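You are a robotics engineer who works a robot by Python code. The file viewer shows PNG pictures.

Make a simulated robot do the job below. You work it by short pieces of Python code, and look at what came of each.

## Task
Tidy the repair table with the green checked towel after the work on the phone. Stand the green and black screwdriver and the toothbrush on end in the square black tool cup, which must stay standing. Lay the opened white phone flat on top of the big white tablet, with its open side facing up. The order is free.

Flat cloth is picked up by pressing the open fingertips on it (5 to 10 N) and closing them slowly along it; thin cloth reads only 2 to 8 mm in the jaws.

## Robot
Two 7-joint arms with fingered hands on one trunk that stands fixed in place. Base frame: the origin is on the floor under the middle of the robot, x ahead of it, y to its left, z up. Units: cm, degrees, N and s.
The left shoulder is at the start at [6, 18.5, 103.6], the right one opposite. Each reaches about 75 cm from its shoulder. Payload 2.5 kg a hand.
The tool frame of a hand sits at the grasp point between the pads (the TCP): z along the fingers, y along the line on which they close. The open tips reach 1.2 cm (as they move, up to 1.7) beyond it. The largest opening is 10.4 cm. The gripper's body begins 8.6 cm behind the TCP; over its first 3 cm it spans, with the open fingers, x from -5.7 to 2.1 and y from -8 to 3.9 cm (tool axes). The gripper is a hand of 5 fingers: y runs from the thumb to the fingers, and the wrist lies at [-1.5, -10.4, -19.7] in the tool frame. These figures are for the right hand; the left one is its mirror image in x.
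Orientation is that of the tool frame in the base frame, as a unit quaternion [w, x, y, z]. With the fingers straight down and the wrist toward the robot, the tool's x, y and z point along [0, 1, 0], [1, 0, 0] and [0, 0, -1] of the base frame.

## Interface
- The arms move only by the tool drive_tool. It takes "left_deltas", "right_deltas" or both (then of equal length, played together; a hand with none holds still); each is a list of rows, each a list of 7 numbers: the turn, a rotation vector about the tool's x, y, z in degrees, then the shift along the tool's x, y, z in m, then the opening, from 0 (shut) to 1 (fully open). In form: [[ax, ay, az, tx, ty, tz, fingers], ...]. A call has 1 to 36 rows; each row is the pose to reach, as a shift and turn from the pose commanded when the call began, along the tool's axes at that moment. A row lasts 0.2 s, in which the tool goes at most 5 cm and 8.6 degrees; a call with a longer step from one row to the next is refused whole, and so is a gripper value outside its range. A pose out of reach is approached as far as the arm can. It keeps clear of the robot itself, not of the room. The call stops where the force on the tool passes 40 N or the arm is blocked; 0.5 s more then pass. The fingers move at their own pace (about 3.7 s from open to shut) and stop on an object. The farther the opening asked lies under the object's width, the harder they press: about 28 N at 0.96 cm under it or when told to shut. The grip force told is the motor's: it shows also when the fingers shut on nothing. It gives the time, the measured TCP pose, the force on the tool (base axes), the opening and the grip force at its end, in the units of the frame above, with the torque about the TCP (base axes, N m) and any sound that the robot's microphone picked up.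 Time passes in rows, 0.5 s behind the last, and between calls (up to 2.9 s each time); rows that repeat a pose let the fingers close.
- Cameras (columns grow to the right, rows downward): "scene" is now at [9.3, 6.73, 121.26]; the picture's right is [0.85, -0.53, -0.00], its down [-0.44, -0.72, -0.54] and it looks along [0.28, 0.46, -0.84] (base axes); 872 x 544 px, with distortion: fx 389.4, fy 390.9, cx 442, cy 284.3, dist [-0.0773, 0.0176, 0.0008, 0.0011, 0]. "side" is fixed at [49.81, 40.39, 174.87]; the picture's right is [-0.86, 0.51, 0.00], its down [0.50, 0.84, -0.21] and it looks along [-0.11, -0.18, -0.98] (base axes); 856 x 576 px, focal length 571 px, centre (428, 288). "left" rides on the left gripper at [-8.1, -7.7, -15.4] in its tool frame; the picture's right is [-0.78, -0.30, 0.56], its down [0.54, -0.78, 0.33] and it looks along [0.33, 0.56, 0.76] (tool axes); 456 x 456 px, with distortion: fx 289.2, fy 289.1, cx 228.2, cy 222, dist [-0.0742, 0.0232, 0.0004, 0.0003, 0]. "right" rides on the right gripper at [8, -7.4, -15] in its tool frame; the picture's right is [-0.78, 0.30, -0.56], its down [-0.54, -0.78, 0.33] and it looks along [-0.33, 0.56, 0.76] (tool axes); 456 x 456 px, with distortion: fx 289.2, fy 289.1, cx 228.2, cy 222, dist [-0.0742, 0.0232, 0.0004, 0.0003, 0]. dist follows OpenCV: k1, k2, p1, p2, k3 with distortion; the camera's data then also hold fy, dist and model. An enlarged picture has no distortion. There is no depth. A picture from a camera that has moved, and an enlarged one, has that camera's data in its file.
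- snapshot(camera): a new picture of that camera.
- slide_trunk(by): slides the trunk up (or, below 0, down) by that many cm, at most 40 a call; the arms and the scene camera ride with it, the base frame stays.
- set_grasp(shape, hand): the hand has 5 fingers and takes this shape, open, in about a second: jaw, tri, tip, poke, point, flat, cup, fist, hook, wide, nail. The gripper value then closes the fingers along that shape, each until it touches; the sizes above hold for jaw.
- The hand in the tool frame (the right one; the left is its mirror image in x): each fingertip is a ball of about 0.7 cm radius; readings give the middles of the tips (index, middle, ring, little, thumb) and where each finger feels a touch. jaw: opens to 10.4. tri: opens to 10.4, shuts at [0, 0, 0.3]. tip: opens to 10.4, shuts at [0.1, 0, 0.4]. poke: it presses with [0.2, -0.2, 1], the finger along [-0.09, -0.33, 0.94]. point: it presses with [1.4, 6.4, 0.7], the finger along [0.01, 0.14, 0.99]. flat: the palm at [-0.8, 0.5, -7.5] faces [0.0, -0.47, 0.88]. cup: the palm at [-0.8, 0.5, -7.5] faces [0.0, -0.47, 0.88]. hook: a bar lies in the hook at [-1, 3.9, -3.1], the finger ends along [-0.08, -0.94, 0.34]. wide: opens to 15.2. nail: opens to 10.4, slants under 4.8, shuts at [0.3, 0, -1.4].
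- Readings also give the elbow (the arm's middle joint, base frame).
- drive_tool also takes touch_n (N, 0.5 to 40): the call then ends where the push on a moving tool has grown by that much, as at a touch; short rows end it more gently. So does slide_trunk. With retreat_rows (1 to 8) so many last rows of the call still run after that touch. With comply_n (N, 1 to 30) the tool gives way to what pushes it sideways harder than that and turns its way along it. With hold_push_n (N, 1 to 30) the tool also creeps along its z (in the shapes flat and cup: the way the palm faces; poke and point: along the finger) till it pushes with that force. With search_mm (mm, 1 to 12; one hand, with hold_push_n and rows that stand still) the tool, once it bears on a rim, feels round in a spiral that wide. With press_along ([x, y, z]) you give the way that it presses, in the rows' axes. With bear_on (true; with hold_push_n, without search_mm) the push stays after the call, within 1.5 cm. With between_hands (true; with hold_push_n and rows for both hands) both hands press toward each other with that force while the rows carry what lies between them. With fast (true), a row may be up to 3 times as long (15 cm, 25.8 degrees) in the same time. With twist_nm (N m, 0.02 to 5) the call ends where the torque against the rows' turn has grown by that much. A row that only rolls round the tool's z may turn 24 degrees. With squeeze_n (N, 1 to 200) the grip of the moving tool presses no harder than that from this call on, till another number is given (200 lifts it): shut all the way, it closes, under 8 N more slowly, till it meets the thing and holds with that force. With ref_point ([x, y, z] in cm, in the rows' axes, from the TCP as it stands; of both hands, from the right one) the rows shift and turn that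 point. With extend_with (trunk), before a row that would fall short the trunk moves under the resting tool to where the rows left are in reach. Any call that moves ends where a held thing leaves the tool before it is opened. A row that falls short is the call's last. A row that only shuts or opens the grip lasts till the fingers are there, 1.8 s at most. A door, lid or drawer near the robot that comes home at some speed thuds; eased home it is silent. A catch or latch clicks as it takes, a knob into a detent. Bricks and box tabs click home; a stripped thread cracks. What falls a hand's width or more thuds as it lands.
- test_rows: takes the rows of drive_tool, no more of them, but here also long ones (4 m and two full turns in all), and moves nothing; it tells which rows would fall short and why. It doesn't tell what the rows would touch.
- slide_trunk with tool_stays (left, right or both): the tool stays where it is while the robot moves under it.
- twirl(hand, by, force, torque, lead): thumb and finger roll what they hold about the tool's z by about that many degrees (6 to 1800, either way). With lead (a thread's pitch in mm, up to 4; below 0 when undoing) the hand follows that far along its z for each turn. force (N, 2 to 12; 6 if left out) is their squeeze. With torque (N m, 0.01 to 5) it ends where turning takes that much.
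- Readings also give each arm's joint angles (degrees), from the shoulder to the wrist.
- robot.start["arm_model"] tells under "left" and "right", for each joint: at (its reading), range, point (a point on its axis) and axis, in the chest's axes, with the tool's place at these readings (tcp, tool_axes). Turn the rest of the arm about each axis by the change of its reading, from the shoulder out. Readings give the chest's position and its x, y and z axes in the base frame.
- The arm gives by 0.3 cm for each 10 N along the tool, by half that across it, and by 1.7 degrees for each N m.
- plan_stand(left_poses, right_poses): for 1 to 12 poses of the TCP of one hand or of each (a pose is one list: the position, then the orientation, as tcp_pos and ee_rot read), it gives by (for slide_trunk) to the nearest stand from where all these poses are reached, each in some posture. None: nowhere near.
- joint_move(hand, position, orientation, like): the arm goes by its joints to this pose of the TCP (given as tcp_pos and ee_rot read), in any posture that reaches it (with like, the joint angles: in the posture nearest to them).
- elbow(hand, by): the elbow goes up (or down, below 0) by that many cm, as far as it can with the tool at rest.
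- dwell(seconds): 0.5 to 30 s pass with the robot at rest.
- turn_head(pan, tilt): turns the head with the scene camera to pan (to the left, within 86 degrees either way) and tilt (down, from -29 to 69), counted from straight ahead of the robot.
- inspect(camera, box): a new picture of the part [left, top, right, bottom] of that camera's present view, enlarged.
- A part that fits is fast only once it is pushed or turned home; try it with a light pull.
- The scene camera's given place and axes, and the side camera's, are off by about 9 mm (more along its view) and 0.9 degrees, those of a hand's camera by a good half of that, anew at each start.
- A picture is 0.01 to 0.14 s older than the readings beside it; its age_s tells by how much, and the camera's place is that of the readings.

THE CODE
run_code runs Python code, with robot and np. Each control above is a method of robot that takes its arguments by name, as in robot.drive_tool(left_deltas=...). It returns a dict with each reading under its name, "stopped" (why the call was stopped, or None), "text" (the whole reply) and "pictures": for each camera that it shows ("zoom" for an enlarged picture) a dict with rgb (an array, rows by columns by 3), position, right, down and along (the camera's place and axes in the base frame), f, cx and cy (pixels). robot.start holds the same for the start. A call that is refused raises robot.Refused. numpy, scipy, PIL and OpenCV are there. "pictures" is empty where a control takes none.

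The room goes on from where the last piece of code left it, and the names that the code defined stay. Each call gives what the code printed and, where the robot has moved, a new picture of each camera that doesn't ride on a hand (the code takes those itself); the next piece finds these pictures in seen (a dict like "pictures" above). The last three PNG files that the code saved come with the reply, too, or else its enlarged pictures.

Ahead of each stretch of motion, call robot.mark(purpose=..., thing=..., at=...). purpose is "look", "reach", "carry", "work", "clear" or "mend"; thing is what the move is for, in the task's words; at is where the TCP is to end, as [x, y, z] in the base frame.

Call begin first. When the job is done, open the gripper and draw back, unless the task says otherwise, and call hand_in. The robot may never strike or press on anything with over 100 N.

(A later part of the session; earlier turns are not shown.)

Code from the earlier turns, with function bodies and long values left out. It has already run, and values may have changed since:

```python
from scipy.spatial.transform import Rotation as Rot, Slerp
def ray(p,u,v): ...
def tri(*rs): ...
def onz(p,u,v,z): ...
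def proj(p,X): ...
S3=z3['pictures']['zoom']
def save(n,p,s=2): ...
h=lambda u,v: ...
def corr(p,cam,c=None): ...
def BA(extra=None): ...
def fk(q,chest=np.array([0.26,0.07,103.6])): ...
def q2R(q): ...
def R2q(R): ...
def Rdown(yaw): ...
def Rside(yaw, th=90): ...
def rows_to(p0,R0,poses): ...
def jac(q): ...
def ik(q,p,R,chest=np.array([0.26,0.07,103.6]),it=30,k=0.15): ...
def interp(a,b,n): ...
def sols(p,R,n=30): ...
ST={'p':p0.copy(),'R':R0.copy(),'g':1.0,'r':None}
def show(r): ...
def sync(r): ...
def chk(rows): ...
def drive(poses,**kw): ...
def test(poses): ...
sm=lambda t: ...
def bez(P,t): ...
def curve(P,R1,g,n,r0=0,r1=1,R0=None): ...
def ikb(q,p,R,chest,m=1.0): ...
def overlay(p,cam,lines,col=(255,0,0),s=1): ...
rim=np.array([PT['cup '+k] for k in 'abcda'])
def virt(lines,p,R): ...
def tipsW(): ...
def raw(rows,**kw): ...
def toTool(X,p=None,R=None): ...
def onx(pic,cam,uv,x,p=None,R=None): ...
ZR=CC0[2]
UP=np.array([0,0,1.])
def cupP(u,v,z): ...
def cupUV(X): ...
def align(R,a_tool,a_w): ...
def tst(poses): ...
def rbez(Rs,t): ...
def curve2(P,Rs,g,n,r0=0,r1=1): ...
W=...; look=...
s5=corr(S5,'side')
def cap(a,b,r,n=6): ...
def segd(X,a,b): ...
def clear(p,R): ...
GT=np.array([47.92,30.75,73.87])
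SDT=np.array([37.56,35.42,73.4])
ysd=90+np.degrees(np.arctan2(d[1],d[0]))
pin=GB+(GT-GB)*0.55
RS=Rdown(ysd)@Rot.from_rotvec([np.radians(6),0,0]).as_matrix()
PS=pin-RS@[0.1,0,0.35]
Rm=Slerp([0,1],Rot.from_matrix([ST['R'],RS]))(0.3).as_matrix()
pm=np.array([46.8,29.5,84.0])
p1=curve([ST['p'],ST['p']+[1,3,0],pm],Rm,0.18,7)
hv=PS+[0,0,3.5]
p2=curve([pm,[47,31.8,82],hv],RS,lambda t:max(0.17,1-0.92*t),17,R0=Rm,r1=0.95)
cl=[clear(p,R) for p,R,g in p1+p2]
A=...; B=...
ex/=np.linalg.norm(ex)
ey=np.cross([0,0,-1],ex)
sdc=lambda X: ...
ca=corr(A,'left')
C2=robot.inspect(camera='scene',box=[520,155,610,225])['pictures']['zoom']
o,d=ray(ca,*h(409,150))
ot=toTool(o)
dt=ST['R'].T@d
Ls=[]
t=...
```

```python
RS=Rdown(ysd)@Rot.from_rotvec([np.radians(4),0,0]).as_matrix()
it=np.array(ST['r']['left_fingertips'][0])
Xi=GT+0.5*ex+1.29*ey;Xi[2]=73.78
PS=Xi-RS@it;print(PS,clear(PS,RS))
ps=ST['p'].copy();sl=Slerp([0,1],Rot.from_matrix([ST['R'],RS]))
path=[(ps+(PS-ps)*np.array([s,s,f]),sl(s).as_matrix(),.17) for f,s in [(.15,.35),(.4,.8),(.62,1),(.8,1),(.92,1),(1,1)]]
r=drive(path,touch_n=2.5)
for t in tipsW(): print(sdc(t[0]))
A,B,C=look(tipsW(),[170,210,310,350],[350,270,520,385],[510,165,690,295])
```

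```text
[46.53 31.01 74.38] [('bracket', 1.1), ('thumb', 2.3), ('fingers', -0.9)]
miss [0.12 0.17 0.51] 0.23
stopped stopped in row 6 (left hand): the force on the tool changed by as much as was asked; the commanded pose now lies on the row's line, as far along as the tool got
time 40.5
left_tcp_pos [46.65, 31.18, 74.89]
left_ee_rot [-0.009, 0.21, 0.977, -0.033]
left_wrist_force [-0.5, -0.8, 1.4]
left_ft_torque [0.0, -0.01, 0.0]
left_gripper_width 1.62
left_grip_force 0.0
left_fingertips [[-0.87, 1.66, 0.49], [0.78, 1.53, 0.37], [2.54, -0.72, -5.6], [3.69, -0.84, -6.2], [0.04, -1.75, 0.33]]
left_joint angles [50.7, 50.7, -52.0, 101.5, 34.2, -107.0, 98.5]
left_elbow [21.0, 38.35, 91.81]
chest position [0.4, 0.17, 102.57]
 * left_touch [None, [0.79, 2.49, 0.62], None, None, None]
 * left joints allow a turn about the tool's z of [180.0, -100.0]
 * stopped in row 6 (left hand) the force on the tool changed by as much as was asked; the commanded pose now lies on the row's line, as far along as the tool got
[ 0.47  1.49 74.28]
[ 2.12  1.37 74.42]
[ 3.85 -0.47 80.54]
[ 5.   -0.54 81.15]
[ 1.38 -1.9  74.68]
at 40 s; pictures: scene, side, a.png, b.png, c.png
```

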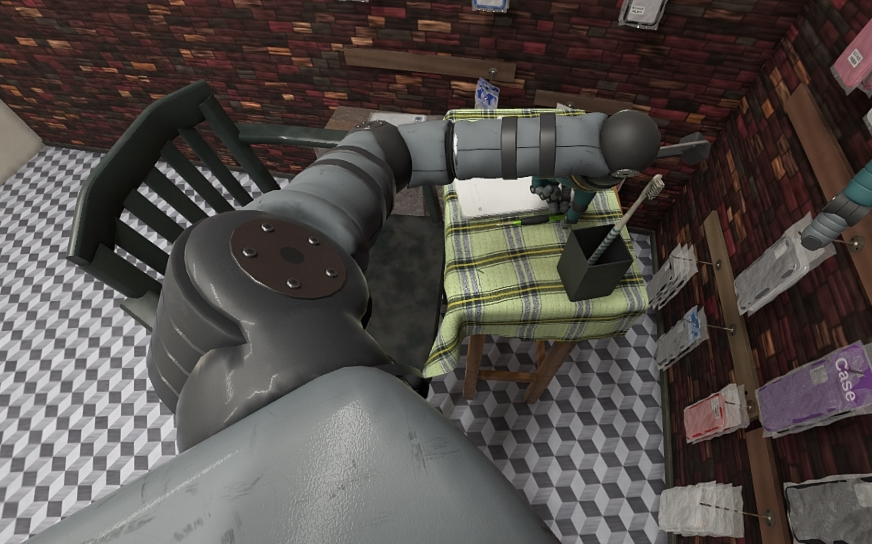

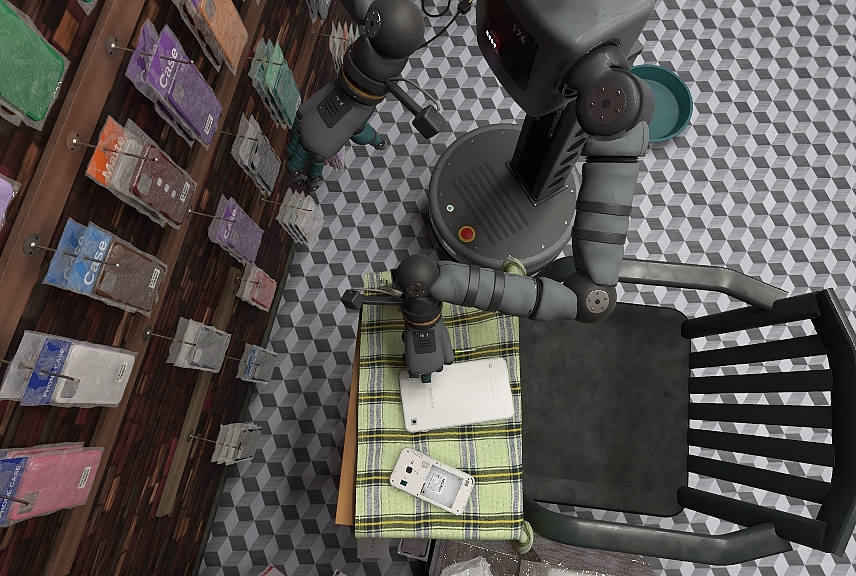

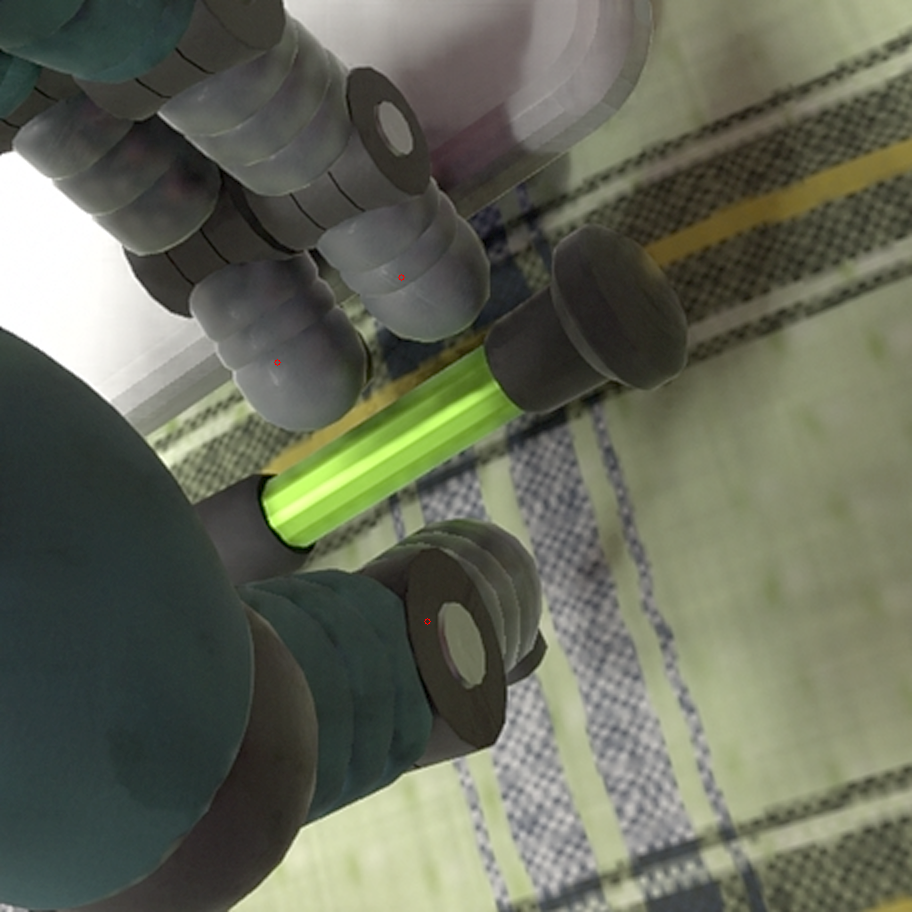

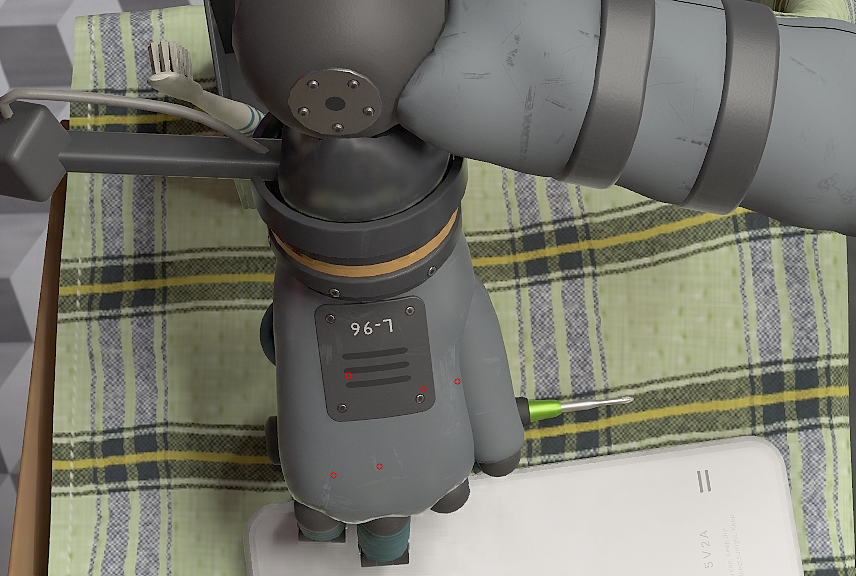

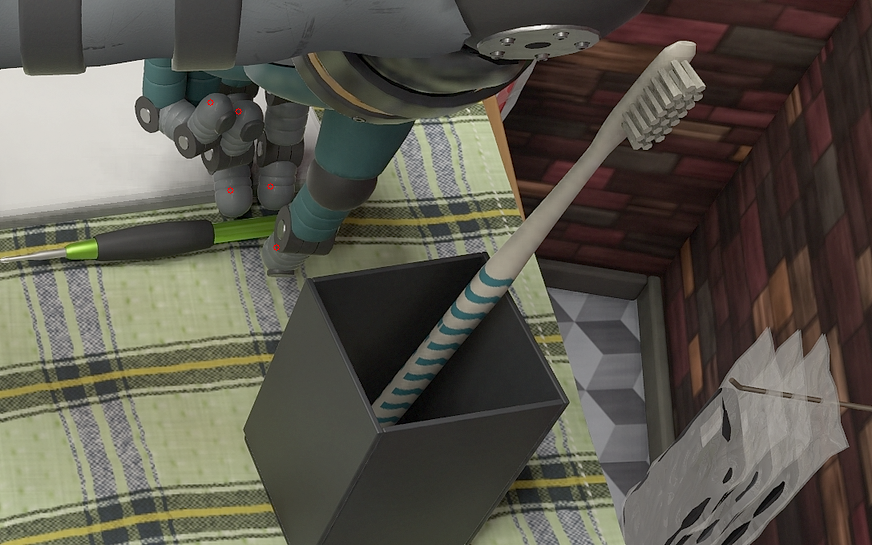

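```python
ps=ST['p'].copy();R2=ST['R']@Rot.from_rotvec([np.radians(0.7),0,0]).as_matrix()
path=[(ps-a*ey-b*UP,R2,.17) for a,b in [(0.3,0.05),(0.55,0.25),(0.68,0.42),(0.7,0.54)]]
print(clear(*path[-1][:2]))
r=drive(path,touch_n=2.5)
for t in tipsW(): print(sdc(t[0]))
A,B,C=look(tipsW(),[170,210,310,350],[350,270,520,385],[510,165,690,295])
```

```text
[('bracket', 0.8), ('thumb', 1.9), ('fingers', -1.0)]
miss [-0.    0.13  0.27] 0.5
stopped stopped in row 4 (left hand): the force on the tool changed by as much as was asked; the commanded pose now lies on the row's line, as far along as the tool got
time 42.0
left_tcp_pos [46.36, 30.67, 74.62]
left_ee_rot [-0.006, 0.21, 0.977, -0.038]
left_wrist_force [0.7, -0.2, 0.6]
left_ft_torque [0.01, 0.0, 0.01]
left_gripper_width 1.7
left_grip_force 0.1
left_fingertips [[-0.87, 1.66, 0.49], [0.93, 1.57, 0.39], [2.54, -0.72, -5.6], [3.69, -0.84, -6.2], [0.04, -1.75, 0.33]]
left_joint angles [49.8, 50.6, -51.7, 102.5, 34.5, -107.1, 99.4]
left_elbow [20.89, 38.28, 91.69]
chest position [0.41, 0.17, 102.57]
 * left_touch [None, [0.86, 3.05, 0.25], None, None, None]
 * left joints allow a turn about the tool's z of [180.0, -100.0]
 * stopped in row 4 (left hand) the force on the tool changed by as much as was asked; the commanded pose now lies on the row's line, as far along as the tool got
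[ 0.52  0.9  74.01]
[ 2.32  0.82 74.11]
[ 3.95 -1.   80.25]
[ 5.11 -1.08 80.85]
[ 1.43 -2.48 74.43]
at 42 s; pictures: scene, side, a.png, b.png, c.png
```

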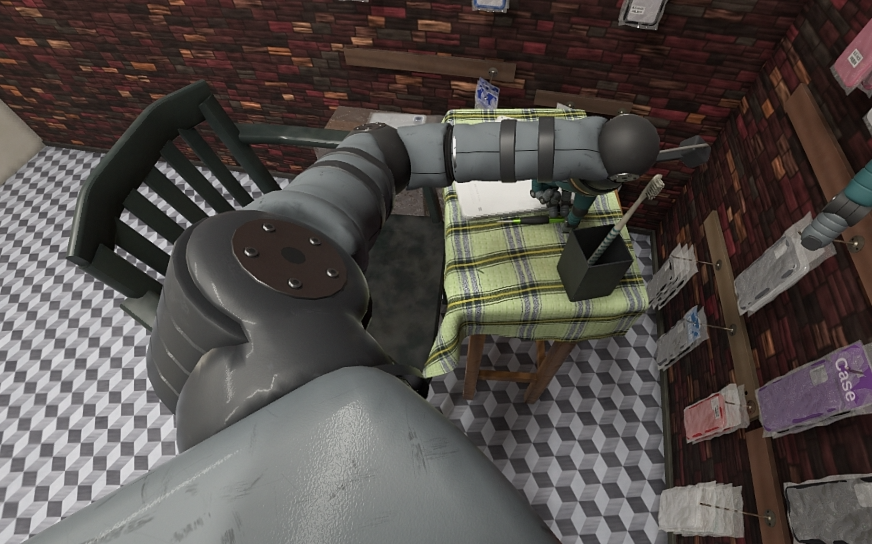

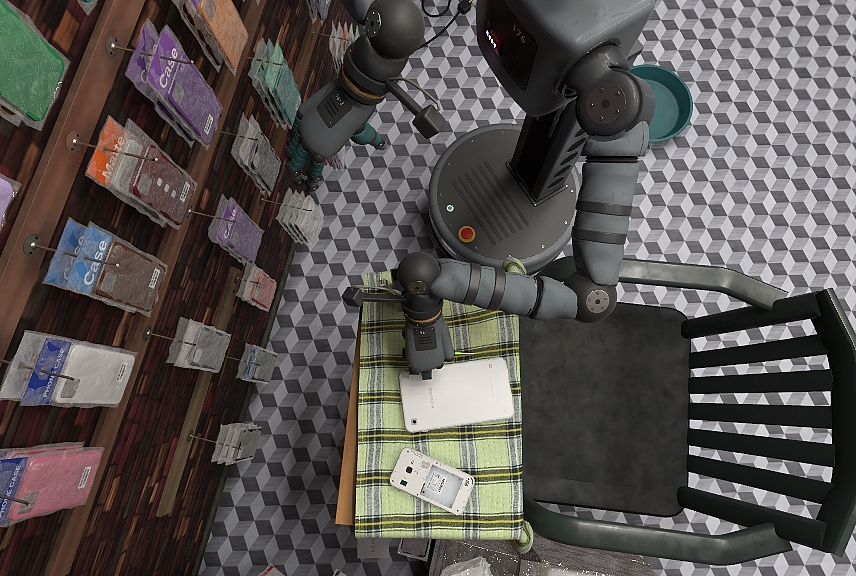

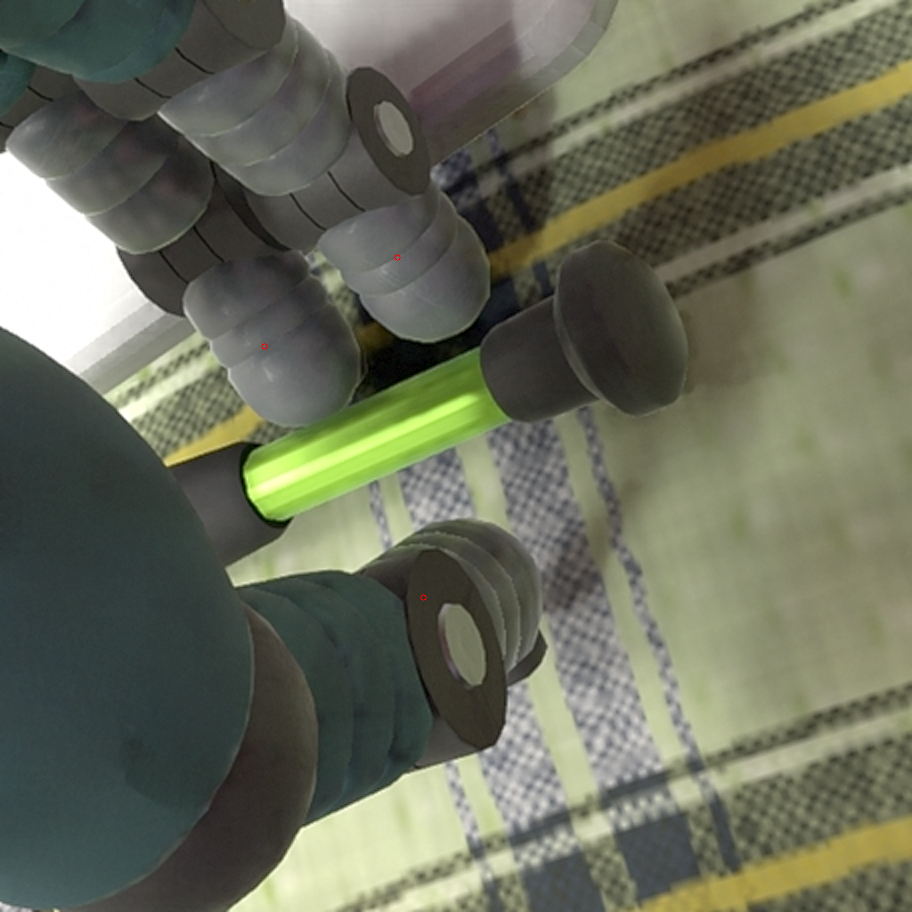

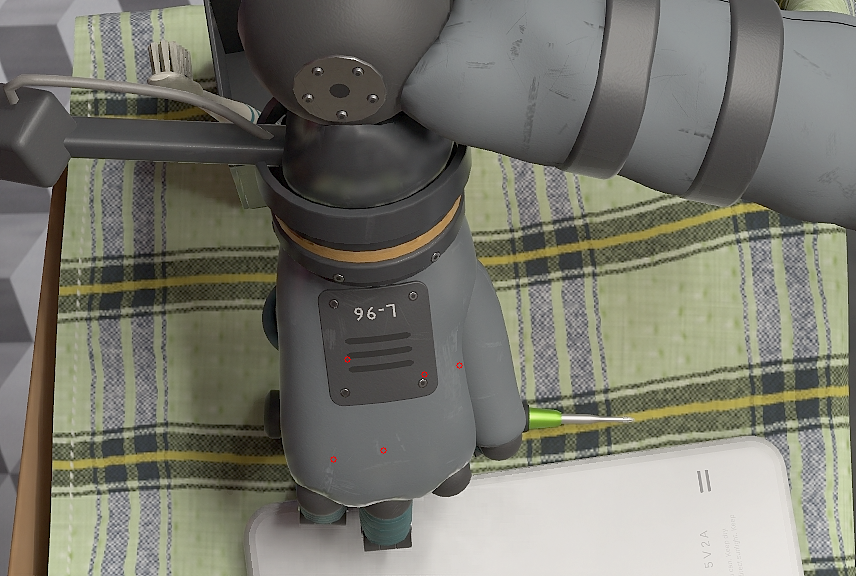

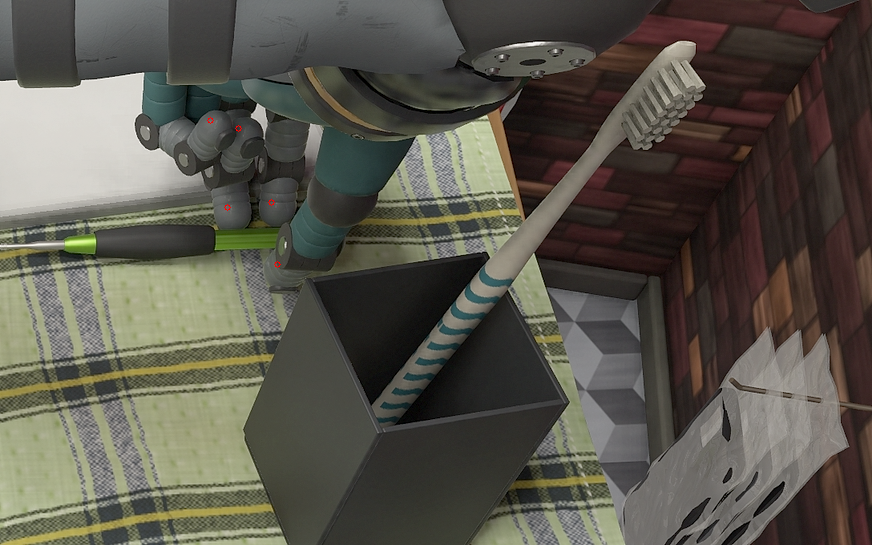

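```python
ps=ST['p'].copy();R2=ST['R'].copy()
path=[(ps-a*ey-b*UP,R2,g) for a,b,g in [(0.12,0.1,.12),(0.2,0.3,.12),(0.2,0.3,0),(0.2,0.3,0),(0.2,0.3,0)]]
r=drive(path,squeeze_n=12)
for t in tipsW(): print(sdc(t[0]))
A,B,C=look(tipsW(),[170,210,310,350],[350,270,520,385],[490,165,670,295])
```

```text
miss [ 0.08 -0.07  0.1 ] 0.27
stopped None
time 44.2
left_tcp_pos [46.36, 30.42, 74.42]
left_ee_rot [-0.005, 0.212, 0.976, -0.038]
left_wrist_force [-0.1, 0.2, 3.9]
left_ft_torque [-0.01, 0.0, -0.03]
left_gripper_width 1.01
left_grip_force 11.6
left_fingertips [[-0.85, 0.82, 0.32], [0.98, 0.97, 0.35], [2.47, -0.59, -6.5], [3.75, -0.49, -7.01], [-0.06, -0.72, 0.14]]
left_joint angles [49.5, 50.4, -51.7, 102.7, 34.2, -107.1, 99.8]
left_elbow [20.73, 38.43, 91.53]
chest position [0.39, 0.17, 102.57]
 * left_mean force [-0.17, 0.5, 3.21]
 * left_touch [[-0.84, 0.32, 0.38], [1.01, 0.5, 0.39], None, None, [-0.13, -0.11, 0.43]]
 * right_mean force [-0.18, -0.07, -0.05]
 * left joints allow a turn about the tool's z of [180.0, -100.0]
[ 0.43 -0.15 74.04]
[ 2.26  0.   73.99]
[ 3.8  -1.02 80.93]
[ 5.08 -0.88 81.42]
[ 1.23 -1.67 74.34]
at 44 s; pictures: scene, side, a.png, b.png, c.png
```

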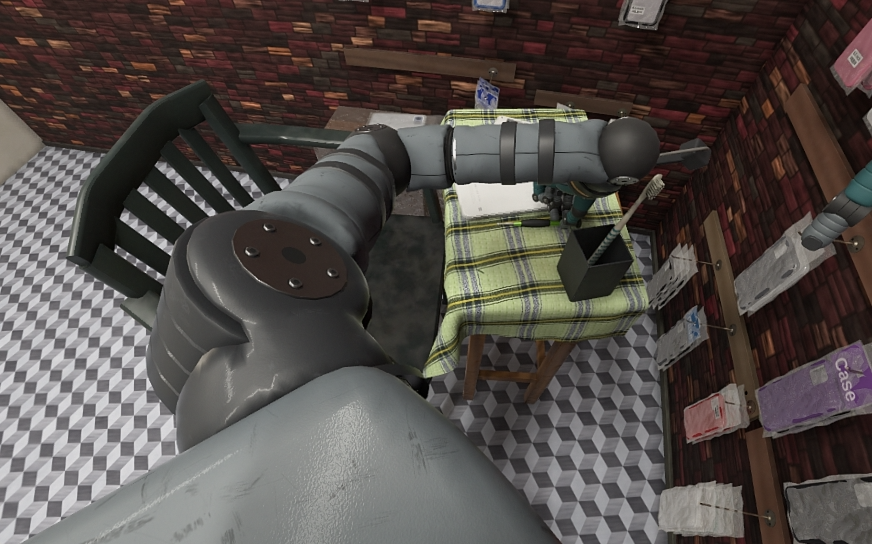

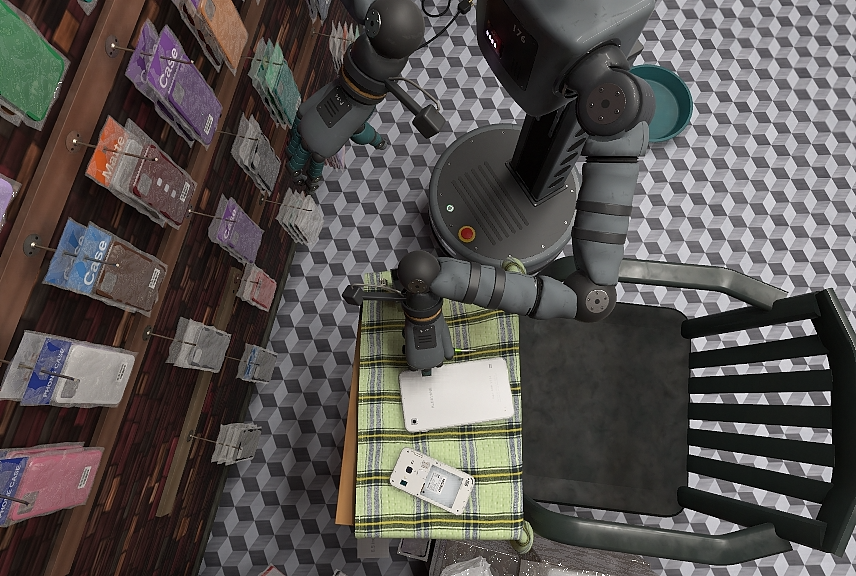

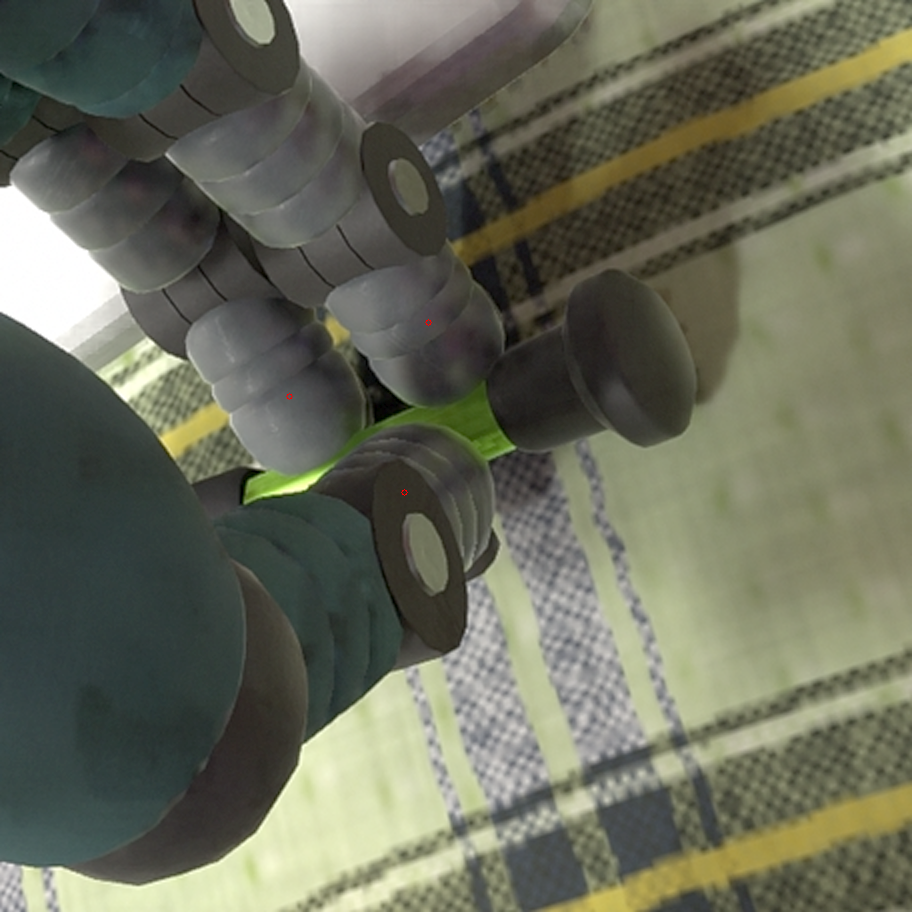

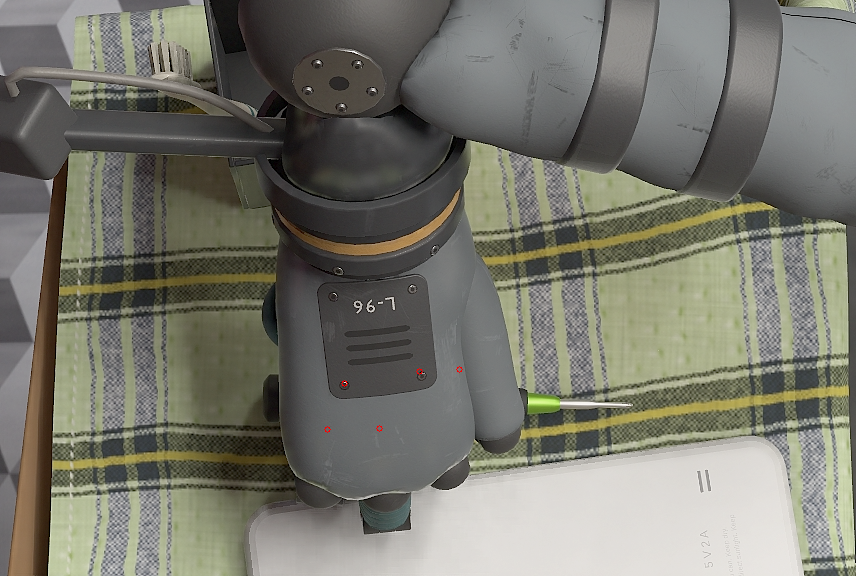

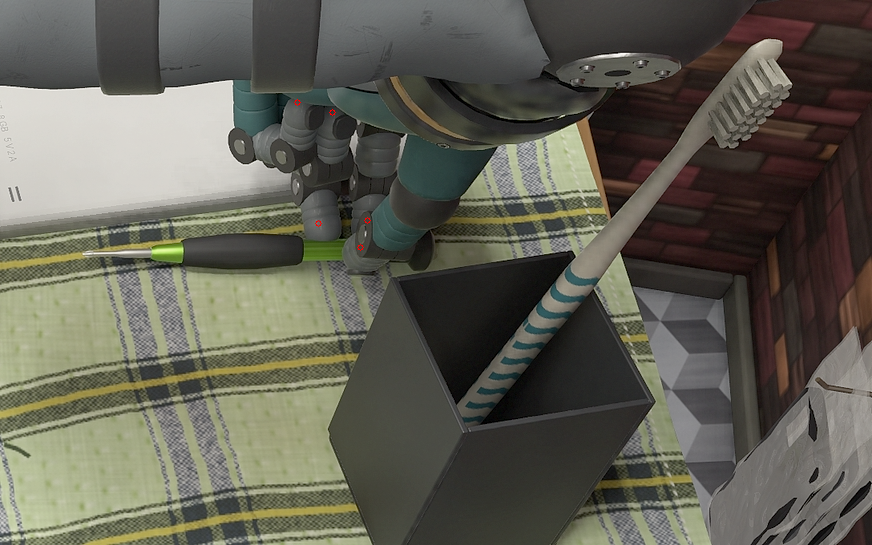

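```python
X,e=tri(ray(corr(B,'side'),631,405),ray(corr(C,'scene'),83,254));SE=toTool(X);print(SE,e)
SP=np.array([0,0.15,0.45])
foot=cupP(-1.1,0.7,73.5);atrim=cupP(-1.9,1.85,ZR);ax2=(atrim-foot)/np.linalg.norm(atrim-foot)
RI=align(Rside(22),SP-SE,ax2);PI_=foot-RI@SE;hov=cupP(-1.0,0.6,ZR+1.4)-RI@SE
print(PI_,hov)
ps=ST['p'].copy()
def curve3(P,Rs,g,n,r0=0,r1=1,ease=lambda t:sm(t)):
    return [(bez(P,ease(t)),rbez(Rs,float(sm((t-r0)/(r1-r0)))),g(t) if callable(g) else g) for t in np.linspace(0,1,n+1)[1:]]
path=curve3([ps,ps+[0.3,1,12],[42,31,94],hov+[0,1,2],hov],[ST['R'],RI],0,26,r0=0.14,r1=0.97)
print(chk(rows_to(ST['p'],ST['R'],path)))
t=tst(path+[(hov*(1-t)+PI_*t,RI,0) for t in (.2,.4,.6,.8,1,1.1)]+[(PI_-4*RI[:,2],RI,0)]);print(t)
q=np.array(ST['r']['left_joint angles']);ch=np.array(ST['r']['chest position'])
for i,(p,R,g) in enumerate(path+[(.5*(hov+PI_),RI,0),(PI_,RI,0)]):
    q,e=ik(q,p,R,ch,it=15,k=0.02)
    if i%2==1: print(p.round(1),'tip',cupUV(p+R@SE).round(1),clear(p,R),q.round(0),fk(q,ch)[2][3].round(0))
```

```text
[9.97 1.18 0.87] [0.03, 0.03]
[40.62 23.8  83.34] [40.68 23.67 92.67]
(26, np.float64(6.98), np.float64(1.75))
every row is in reach
[46.4 30.5 75.2] tip [-9.6 12.3 74.2] [('bracket', 1.0), ('thumb', 1.8), ('fingers', -0.1)] [  51.   51.  -53.  102.   35. -107.  100.] [21. 38. 92.]
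[46.3 30.6 77.4] tip [-9.7 12.4 76.3] [('bracket', 2.7), ('thumb', 2.3), ('fingers', 2.0)] [  54.   52.  -53.  104.   38. -109.   99.] [21. 39. 93.]
[46.1 30.8 80.4] tip [-9.9 12.5 78.8] [('thumb', 3.9), ('thumb', 3.6), ('fingers', 5.0)] [  57.   56.  -51.  107.   43. -109.   99.] [21. 40. 95.]
[45.5 30.7 83.8] tip [-10.1  12.4  81.1] [('thumb', 5.3), ('thumb', 5.5), ('fingers', 8.2)] [  58.   62.  -47.  113.   51. -105.  100.] [19. 42. 97.]
[44.6 30.4 87.1] tip [-10.2  11.9  82.8] [('thumb', 6.6), ('thumb', 7.1), ('fingers', 11.2)] [ 56.  72. -41. 119.  60. -96. 102.] [15. 44. 99.]
[43.5 29.6 89.9] tip [-9.7 10.7 83.8] [('thumb', 7.0), ('thumb', 8.9), ('fingers', 13.8)] [ 50.  86. -36. 124.  71. -77. 104.] [ 10.  45. 102.]
[42.5 28.4 91.9] tip [-8.7  8.9 84.1] [('thumb', 7.2), ('fingers', 9.9), ('fingers', 15.6)] [ 47. 102. -42. 128.  80. -48. 104.] [  4.  45. 107.]
[41.7 27.  93. ] tip [-7.1  6.8 84. ] [('fingers', 6.6), ('fingers', 10.0), ('curled', 15.9)] [ 50. 111. -55. 130.  87. -23.  98.] [  1.  44. 109.]
[41.1 25.7 93.5] tip [-5.2  4.6 83.7] [('fingers', 6.0), ('curled', 9.8), ('curled', 15.2)] [ 63. 110. -76. 130. 108.  -9.  72.] [ -0.  44. 107.]
[40.8 24.7 93.4] tip [-3.4  2.7 83.4] [('fingers', 5.2), ('curled', 8.2), ('curled', 14.3)] [ 107.  112. -119.  128.  133.  -11.   39.] [-2. 44. 99.]
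[40.7 24.  93.1] tip [-2.   1.4 83.1] [('fingers', 4.6), ('curled', 6.9), ('palm', 12.8)] [ 133.  120. -142.  125.  139.  -17.   25.] [-2. 42. 93.]
[40.7 23.7 92.8] tip [-1.2  0.7 82.9] [('fingers', 4.2), ('curled', 6.2), ('palm', 11.9)] [ 143.  127. -147.  122.  139.  -22.   21.] [-2. 41. 89.]
[40.7 23.7 92.7] tip [-1.   0.6 82.8] [('fingers', 4.1), ('curled', 6.0), ('palm', 11.6)] [ 144.  129. -147.  122.  139.  -23.   21.] [-2. 40. 89.]
[40.6 23.8 83.3] tip [-1.1  0.7 73.5] [('fingers', 2.0), ('fingers', -0.1), ('palm', 2.3)] [ 156.  147. -147.  109.  123.  -42.   15.] [-1. 34. 82.]
at 44 s; pictures: scene, side
```

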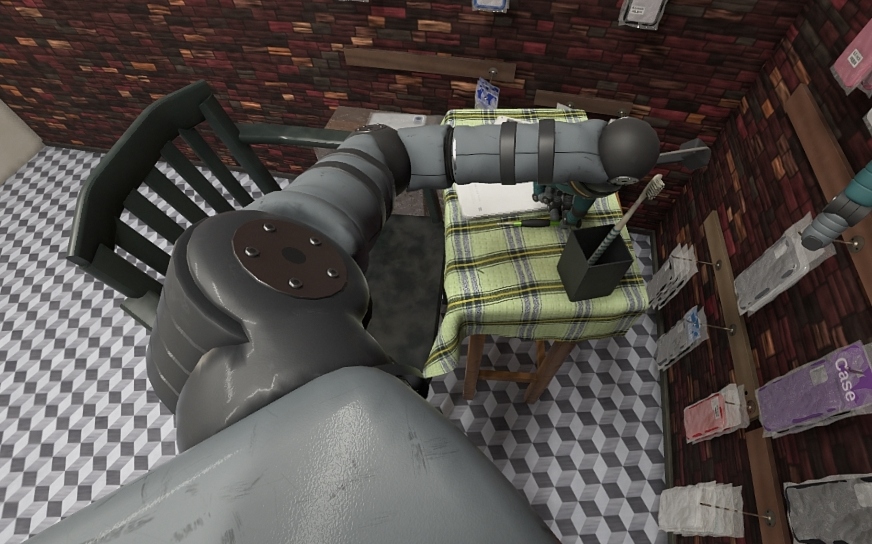

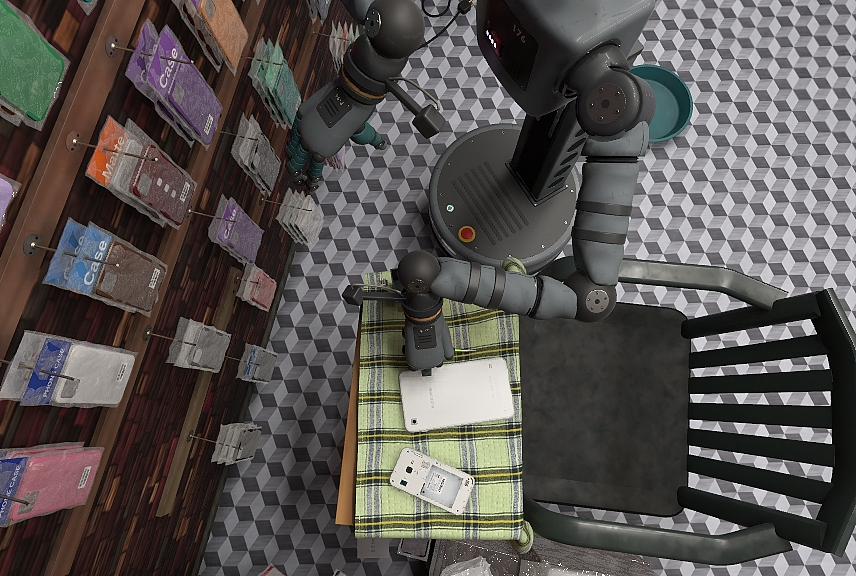

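```python
s3=corr(S3,'side')
phc=np.array([onz(s3,*uv,73.55) for uv in [(260,113),(600,262),(525,447),(185,297)]]);PH=phc.mean(0)
d=(phc[1]-phc[0]+phc[2]-phc[3]);yph=np.degrees(np.arctan2(d[1],d[0]))-90;print(phc,PH,yph)
tip0=ST['p']+ST['R']@SE
def plan_sd(yw,n=24):
    RI=align(Rside(yw),SP-SE,ax2);PI_=foot-RI@SE;th=cupP(-1.0,0.6,ZR+1.4);hov=th-RI@SE
    pp=curve3([tip0,tip0+[0.3,0.8,4],cupP(-6,9.5,78),cupP(-3.6,4.6,ZR+4),th],[ST['R'],RI],0,n,r0=0.05,r1=0.88,ease=lambda t:0.5*t+0.5*sm(t) if t<.5 else 1-(1-t)**2*2*(1)-(t-.5)*(1-t)*(1-t)*3*(-1)*(-1))
    return RI,PI_,hov,[(p-R@SE,R,g) for p,R,g in pp]
for yw in (20,10,0):
    RI,PI_,hov,path=plan_sd(yw)
    rest=[(hov*(1-t)+PI_*t,RI,0) for t in (.5,1)]+[(PI_-4*RI[:,2],RI,0)]+[(p,R,0) for p,R in interp((PI_-4*RI[:,2],RI),(PH+[0,0,6],Rdown(yph)),8)]+[(PH,Rdown(yph),0)]
    print(yw,chk(rows_to(ST['p'],ST['R'],path)),tst(path+rest))
    for k in (0.0,0.02):
        q=np.array(ST['r']['left_joint angles']);Q=[]
        for i,(p,R,g) in enumerate(path+rest[:2]):
            q,e=ik(q,p,R,ch,it=15,k=k);Q.append(q)
            if yw==10 and k and i%2==1: print(p.round(1),'tip',cupUV(p+R@SE).round(1),clear(p,R),q.round(0),fk(q,ch)[2][3].round(0))
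        print('  ',k,np.max(Q,0).round(0),q.round(0))
```

```text
[[56.89 42.8  73.55]
 [48.85 53.81 73.55]
 [54.58 57.85 73.55]
 [62.56 47.01 73.55]] [55.72 50.37 73.55] 36.260175618125416
20 (24, np.float64(7.6), np.float64(1.63)) every row is in reach
   0.0 [146. 133. -27. 124. 164.  -7. 108.] [ 146.  133. -147.  110.  158.  -32.  -11.]
   0.02 [157. 147. -35. 124. 156.  -9. 107.] [ 157.  147. -147.  107.  125.  -44.   13.]
10 (24, np.float64(7.87), np.float64(1.65)) every row is in reach
   0.0 [152. 129. -27. 121. 164. -18. 100.] [ 152.  129. -147.  101.  158.  -45.  -10.]
[46.4 30.5 75.3] tip [-9.5 12.3 74.2] [('bracket', 1.1), ('thumb', 1.8), ('fingers', -0.1)] [  51.   51.  -52.  103.   36. -107.  100.] [21. 39. 92.]
[46.4 30.2 77. ] tip [-9.3 12.3 75.1] [('cam', 3.0), ('thumb', 2.1), ('fingers', 1.5)] [  51.   55.  -50.  107.   40. -103.  100.] [20. 40. 93.]
[46.1 29.6 79.4] tip [-8.8 11.9 76.1] [('thumb', 3.9), ('thumb', 2.7), ('fingers', 3.7)] [ 49.  63. -45. 113.  48. -95. 101.] [17. 42. 95.]
[45.6 28.9 82.4] tip [-8.1 11.2 77.2] [('thumb', 4.6), ('thumb', 3.7), ('fingers', 6.4)] [ 43.  74. -38. 118.  58. -79. 101.] [13. 44. 97.]
[44.7 28.2 85.5] tip [-7.2 10.1 78.4] [('thumb', 4.9), ('thumb', 4.8), ('fingers', 9.2)] [ 34.  91. -35. 121.  73. -51.  98.] [  8.  45. 103.]
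[43.5 27.8 88.4] tip [-6.2  8.8 79.7] [('thumb', 5.7), ('fingers', 6.8), ('curled', 11.6)] [ 34. 104. -46. 120. 100. -23.  77.] [  5.  45. 108.]
[42.4 27.4 90.7] tip [-5.1  7.1 81.1] [('fingers', 5.9), ('fingers', 8.1), ('curled', 12.6)] [ 64. 104. -78. 117. 146. -20.  28.] [  2.  45. 105.]
[41.4 26.9 92.4] tip [-3.9  5.3 82.4] [('fingers', 6.0), ('curled', 8.9), ('curled', 13.4)] [ 103.  105. -116.  113.  164.  -28.    7.] [  1.  45. 101.]
[40.8 26.1 93.2] tip [-2.8  3.5 83.2] [('fingers', 5.7), ('curled', 8.2), ('palm', 12.9)] [ 134.  111. -143.  110.  164.  -35.    4.] [ 1. 44. 95.]
[40.6 25.2 93.2] tip [-1.9  2.  83.3] [('fingers', 5.1), ('curled', 7.3), ('palm', 12.3)] [ 144.  116. -147.  108.  164.  -38.    0.] [ 1. 43. 93.]
[40.7 24.1 92.9] tip [-1.2  1.  83. ] [('fingers', 4.3), ('curled', 6.4), ('palm', 11.9)] [ 146.  116. -147.  110.  164.  -37.   -1.] [ 1. 43. 93.]
[40.8 23.7 92.7] tip [-1.   0.6 82.8] [('fingers', 3.9), ('curled', 6.1), ('palm', 11.7)] [ 146.  117. -147.  110.  164.  -36.   -2.] [ 1. 43. 93.]
[40.7 23.9 83.3] tip [-1.1  0.7 73.5] [('fingers', 1.8), ('fingers', -0.1), ('palm', 2.3)] [ 153.  130. -147.  101.  155.  -46.   -8.] [ 0. 40. 87.]
   0.02 [153. 130. -35. 121. 164. -19. 101.] [ 153.  130. -147.  101.  155.  -46.   -8.]
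0 (24, np.float64(8.18), np.float64(1.66)) every row is in reach
   0.0 [159. 125. -26. 118. 164. -26.  99.] [ 159.  125. -147.   94.  159.  -57.  -11.]
   0.02 [160. 126. -35. 118. 164. -27. 100.] [ 160.  126. -147.   93.  157.  -58.  -10.]
at 44 s; pictures: scene, side
```

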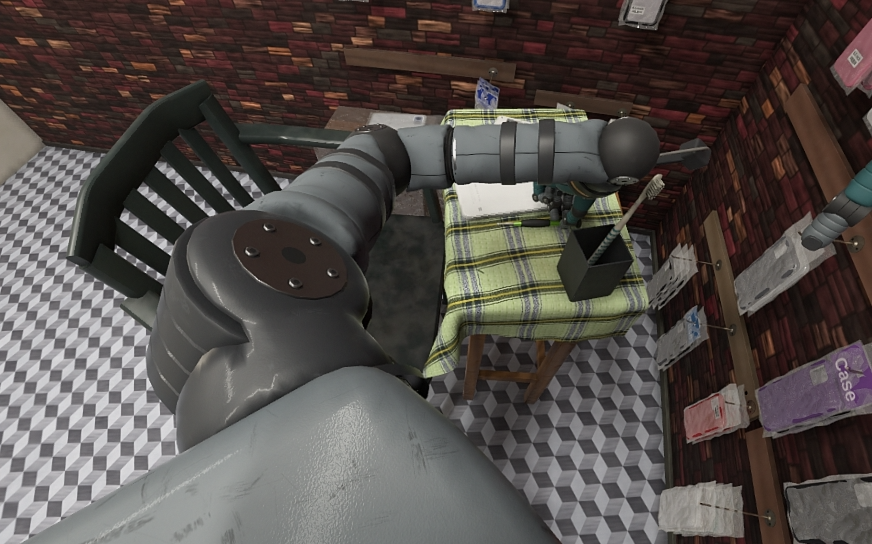

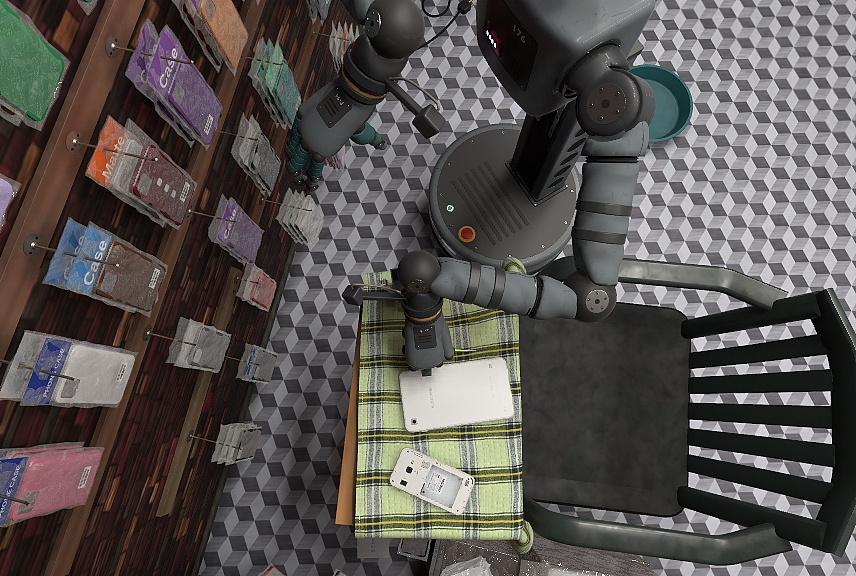

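```python
def ease2(t): return sm(t**0.85)
def plan_sd(yw,via,n=26):
    RI=align(Rside(yw),SP-SE,ax2);PI_=foot-RI@SE;th=cupP(-1.0,0.6,ZR+1.4);hov=th-RI@SE
    ps=ST['p']
    Rs=[ST['R'],RI] if via is None else [ST['R'],Rside(*via),RI]
    pp=curve3([ps,ps+[0.5,1.2,8],[47,32,88],hov+[1.5,3,2],hov],Rs,0,n,r0=0.06,r1=0.95,ease=ease2)
    return RI,PI_,hov,pp
for yw in (0,-8,-16):
  for via in (None,(15,35)):
    RI,PI_,hov,path=plan_sd(yw,via)
    rest=[(hov*(1-t)+PI_*t,RI,0) for t in (.5,1)]
    print(yw,via,chk(rows_to(ST['p'],ST['R'],path)),clear(PI_,RI),clear(*rest[0][:2])[0])
    for k in (0.0,0.02):
        q=np.array(ST['r']['left_joint angles']);Q=[]
        for i,(p,R,g) in enumerate(path+rest[:2]):
            q,e=ik(q,p,R,ch,it=15,k=k);Q.append(q)
        print('  ',k,np.max(Q,0).round(0),q.round(0))
```

```text
0 None (26, np.float64(7.04), np.float64(1.4)) [('fingers', 1.6), ('fingers', -0.0), ('palm', 2.3)] ('fingers', 2.7)
   0.0 [159. 125. -23. 113. 164. -30.  99.] [ 159.  125. -147.   94.  159.  -57.  -11.]
   0.02 [160. 126. -35. 113. 164. -31.  99.] [ 160.  126. -147.   93.  157.  -58.  -10.]
0 (15, 35) (26, np.float64(7.1), np.float64(1.4)) [('fingers', 1.6), ('fingers', -0.0), ('palm', 2.3)] ('fingers', 2.7)
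   0.0 [105. 100. -29. 115. 164. -32.  99.] [ 52.  79. -94.  70. 164. -75. -37.]
   0.02 [107.  99. -38. 115. 164. -33.  99.] [ 49.  79. -91.  71. 164. -74. -37.]
-8 None (26, np.float64(7.28), np.float64(1.4)) [('fingers', 1.5), ('fingers', -0.0), ('palm', 2.3)] ('fingers', 2.5)
   0.0 [ 55.  98.  -4. 111. 164. -37.  99.] [  4.  55. -12.  75. 158. -69. -11.]
   0.02 [ 60.  97.   1. 111. 164. -39.  99.] [  3.  49.  -2.  75. 146. -73.  -4.]
-8 (15, 35) (26, np.float64(7.34), np.float64(1.4)) [('fingers', 1.5), ('fingers', -0.0), ('palm', 2.3)] ('fingers', 2.5)
   0.0 [ 51.  97.  -4. 115. 164. -37.  99.] [  4.  55. -12.  75. 158. -69. -11.]
   0.02 [ 56.  96.   2. 115. 164. -38.  99.] [  3.  48.  -1.  75. 145. -73.  -3.]
-16 None (26, np.float64(7.53), np.float64(1.4)) [('fingers', 1.3), ('fingers', -0.1), ('wrist', 2.3)] ('fingers', 2.2)
   0.0 [ 51.  93. -19. 109. 164. -46.  99.] [ 17.  55. -24.  64. 158. -80. -13.]
   0.02 [ 54.  92.  -3. 109. 164. -47.  99.] [ 14.  45.  -4.  64. 140. -85.  -3.]
-16 (15, 35) (26, np.float64(7.6), np.float64(1.4)) [('fingers', 1.3), ('fingers', -0.1), ('wrist', 2.3)] ('fingers', 2.2)
   0.0 [ 51.  94. -19. 114. 164. -43.  99.] [ 17.  55. -24.  64. 158. -80. -13.]
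   0.02 [ 54.  94.  -6. 114. 164. -43.  99.] [ 14.  46.  -6.  64. 143. -85.  -4.]
at 44 s; pictures: none, as the robot has not moved
```

```python
foot=cupP(-0.95,0.8,73.75);atrim=cupP(-1.9,1.85,ZR);ax2=(atrim-foot)/np.linalg.norm(atrim-foot)
RI,PI_,hov,path=plan_sd(-10,None)
rest=[(hov*(1-t)+PI_*t,RI,0) for t in (.5,1)]+[(PI_-4*RI[:,2],RI,0)]+[(p,R,0) for p,R in interp((PI_-4*RI[:,2],RI),(PH+[0,0,6],Rdown(yph)),6)]+[(PH,Rdown(yph),0)]
t=tst(path+rest);print(t,clear(PI_,RI))
ok=True
for i,(p,R,g) in enumerate(path):
    c=cupUV(p+R@SE);dd=np.linalg.norm(np.maximum([abs(c[0])-2.93,abs(c[1])-2.93,c[2]-ZR],0))
    if i<5 or i%2: print(p.round(1),c.round(1),round(dd,1),clear(p,R))
    if dd<1.2 or c[2]<73.4: ok=False
if ok and t.startswith('every'):
    robot.mark(purpose='carry',thing='green and black screwdriver',at=[float(x) for x in PI_])
    r=drive(path)
    A,B,C=look([rim,[W(SE)],[W(SP)]],[170,210,310,350],[330,230,500,345],[480,130,720,310])
    Rr=robot.inspect(camera='right',box=[0,110,190,300])['pictures']['zoom']
```

```text
every row is in reach [('fingers', 1.6), ('fingers', 0.2), ('wrist', 2.4)]
[46.4 30.5 74.8] [-9.6 12.3 73.8] 11.4 [('bracket', 0.8), ('thumb', 1.8), ('fingers', -0.6)]
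[46.4 30.6 75.5] [-9.6 12.4 74.5] 11.5 [('bracket', 1.3), ('thumb', 1.9), ('fingers', 0.2)]
[46.5 30.7 76.5] [-9.5 12.6 75.4] 11.7 [('bracket', 2.3), ('thumb', 2.2), ('fingers', 1.2)]
[46.5 30.9 77.7] [-9.5 12.9 76.2] 11.9 [('thumb', 3.6), ('thumb', 2.9), ('fingers', 2.3)]
[46.6 31.  79. ] [-9.4 13.2 77.1] 12.1 [('thumb', 4.2), ('thumb', 3.8), ('fingers', 3.5)]
[46.5 31.1 80.3] [-9.2 13.5 77.8] 12.3 [('thumb', 4.9), ('thumb', 4.3), ('fingers', 4.7)]
[46.4 31.  83.1] [-8.8 13.9 79.2] 12.4 [('thumb', 6.2), ('thumb', 6.0), ('fingers', 7.2)]
[45.9 30.6 85.8] [-8.  13.6 80.2] 11.8 [('thumb', 6.9), ('thumb', 6.9), ('fingers', 9.7)]
[45.1 29.8 88.3] [-7.  12.4 81.1] 10.3 [('thumb', 6.8), ('thumb', 8.2), ('fingers', 11.9)]
[44.1 28.6 90.3] [-5.7 10.6 81.7] 8.1 [('fingers', 6.5), ('fingers', 8.8), ('curled', 13.4)]
[43.1 27.4 91.8] [-4.4  8.2 82.2] 5.5 [('fingers', 5.4), ('fingers', 9.0), ('curled', 13.8)]
[42.2 26.2 92.6] [-3.2  5.7 82.6] 3.0 [('fingers', 4.8), ('curled', 9.2), ('curled', 13.8)]
[41.5 25.1 93. ] [-2.1  3.4 82.9] 1.5 [('fingers', 4.3), ('curled', 8.0), ('palm', 13.3)]
[41.  24.4 92.9] [-1.4  1.7 83. ] 1.5 [('fingers', 3.9), ('curled', 7.1), ('palm', 12.5)]
[40.8 23.9 92.7] [-1.   0.8 82.9] 1.5 [('fingers', 3.6), ('curled', 6.4), ('wrist', 11.7)]
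[40.7 23.8 92.7] [-1.   0.6 82.8] 1.4 [('fingers', 3.6), ('curled', 6.3), ('wrist', 11.5)]
miss [  5.76   7.04 -15.65] 111.52
stopped stopped in row 4 (left hand): the held thing left the tool; the commanded pose is now the measured one
time 45.6
left_tcp_pos [46.44, 30.82, 77.0]
left_ee_rot [0.004, 0.221, 0.974, -0.056]
left_wrist_force [0.2, 0.0, 0.1]
left_ft_torque [0.01, 0.0, 0.01]
left_gripper_width 0.4
left_grip_force 0.0
left_fingertips [[-0.85, 0.82, 0.32], [0.85, 0.63, 0.27], [2.52, -0.72, -5.81], [3.62, -0.83, -6.32], [0.08, -0.6, 0.26]]
left_joint angles [47.9, 50.7, -43.3, 104.3, 34.9, -109.5, 94.4]
left_elbow [20.25, 38.54, 91.37]
chest position [0.41, 0.2, 102.56]
 * left joints allow a turn about the tool's z of [180.0, -100.0]
 * stopped in row 4 (left hand) the held thing left the tool; the commanded pose is now the measured one
at 46 s; pictures: scene, side, a.png, b.png, c.png
```

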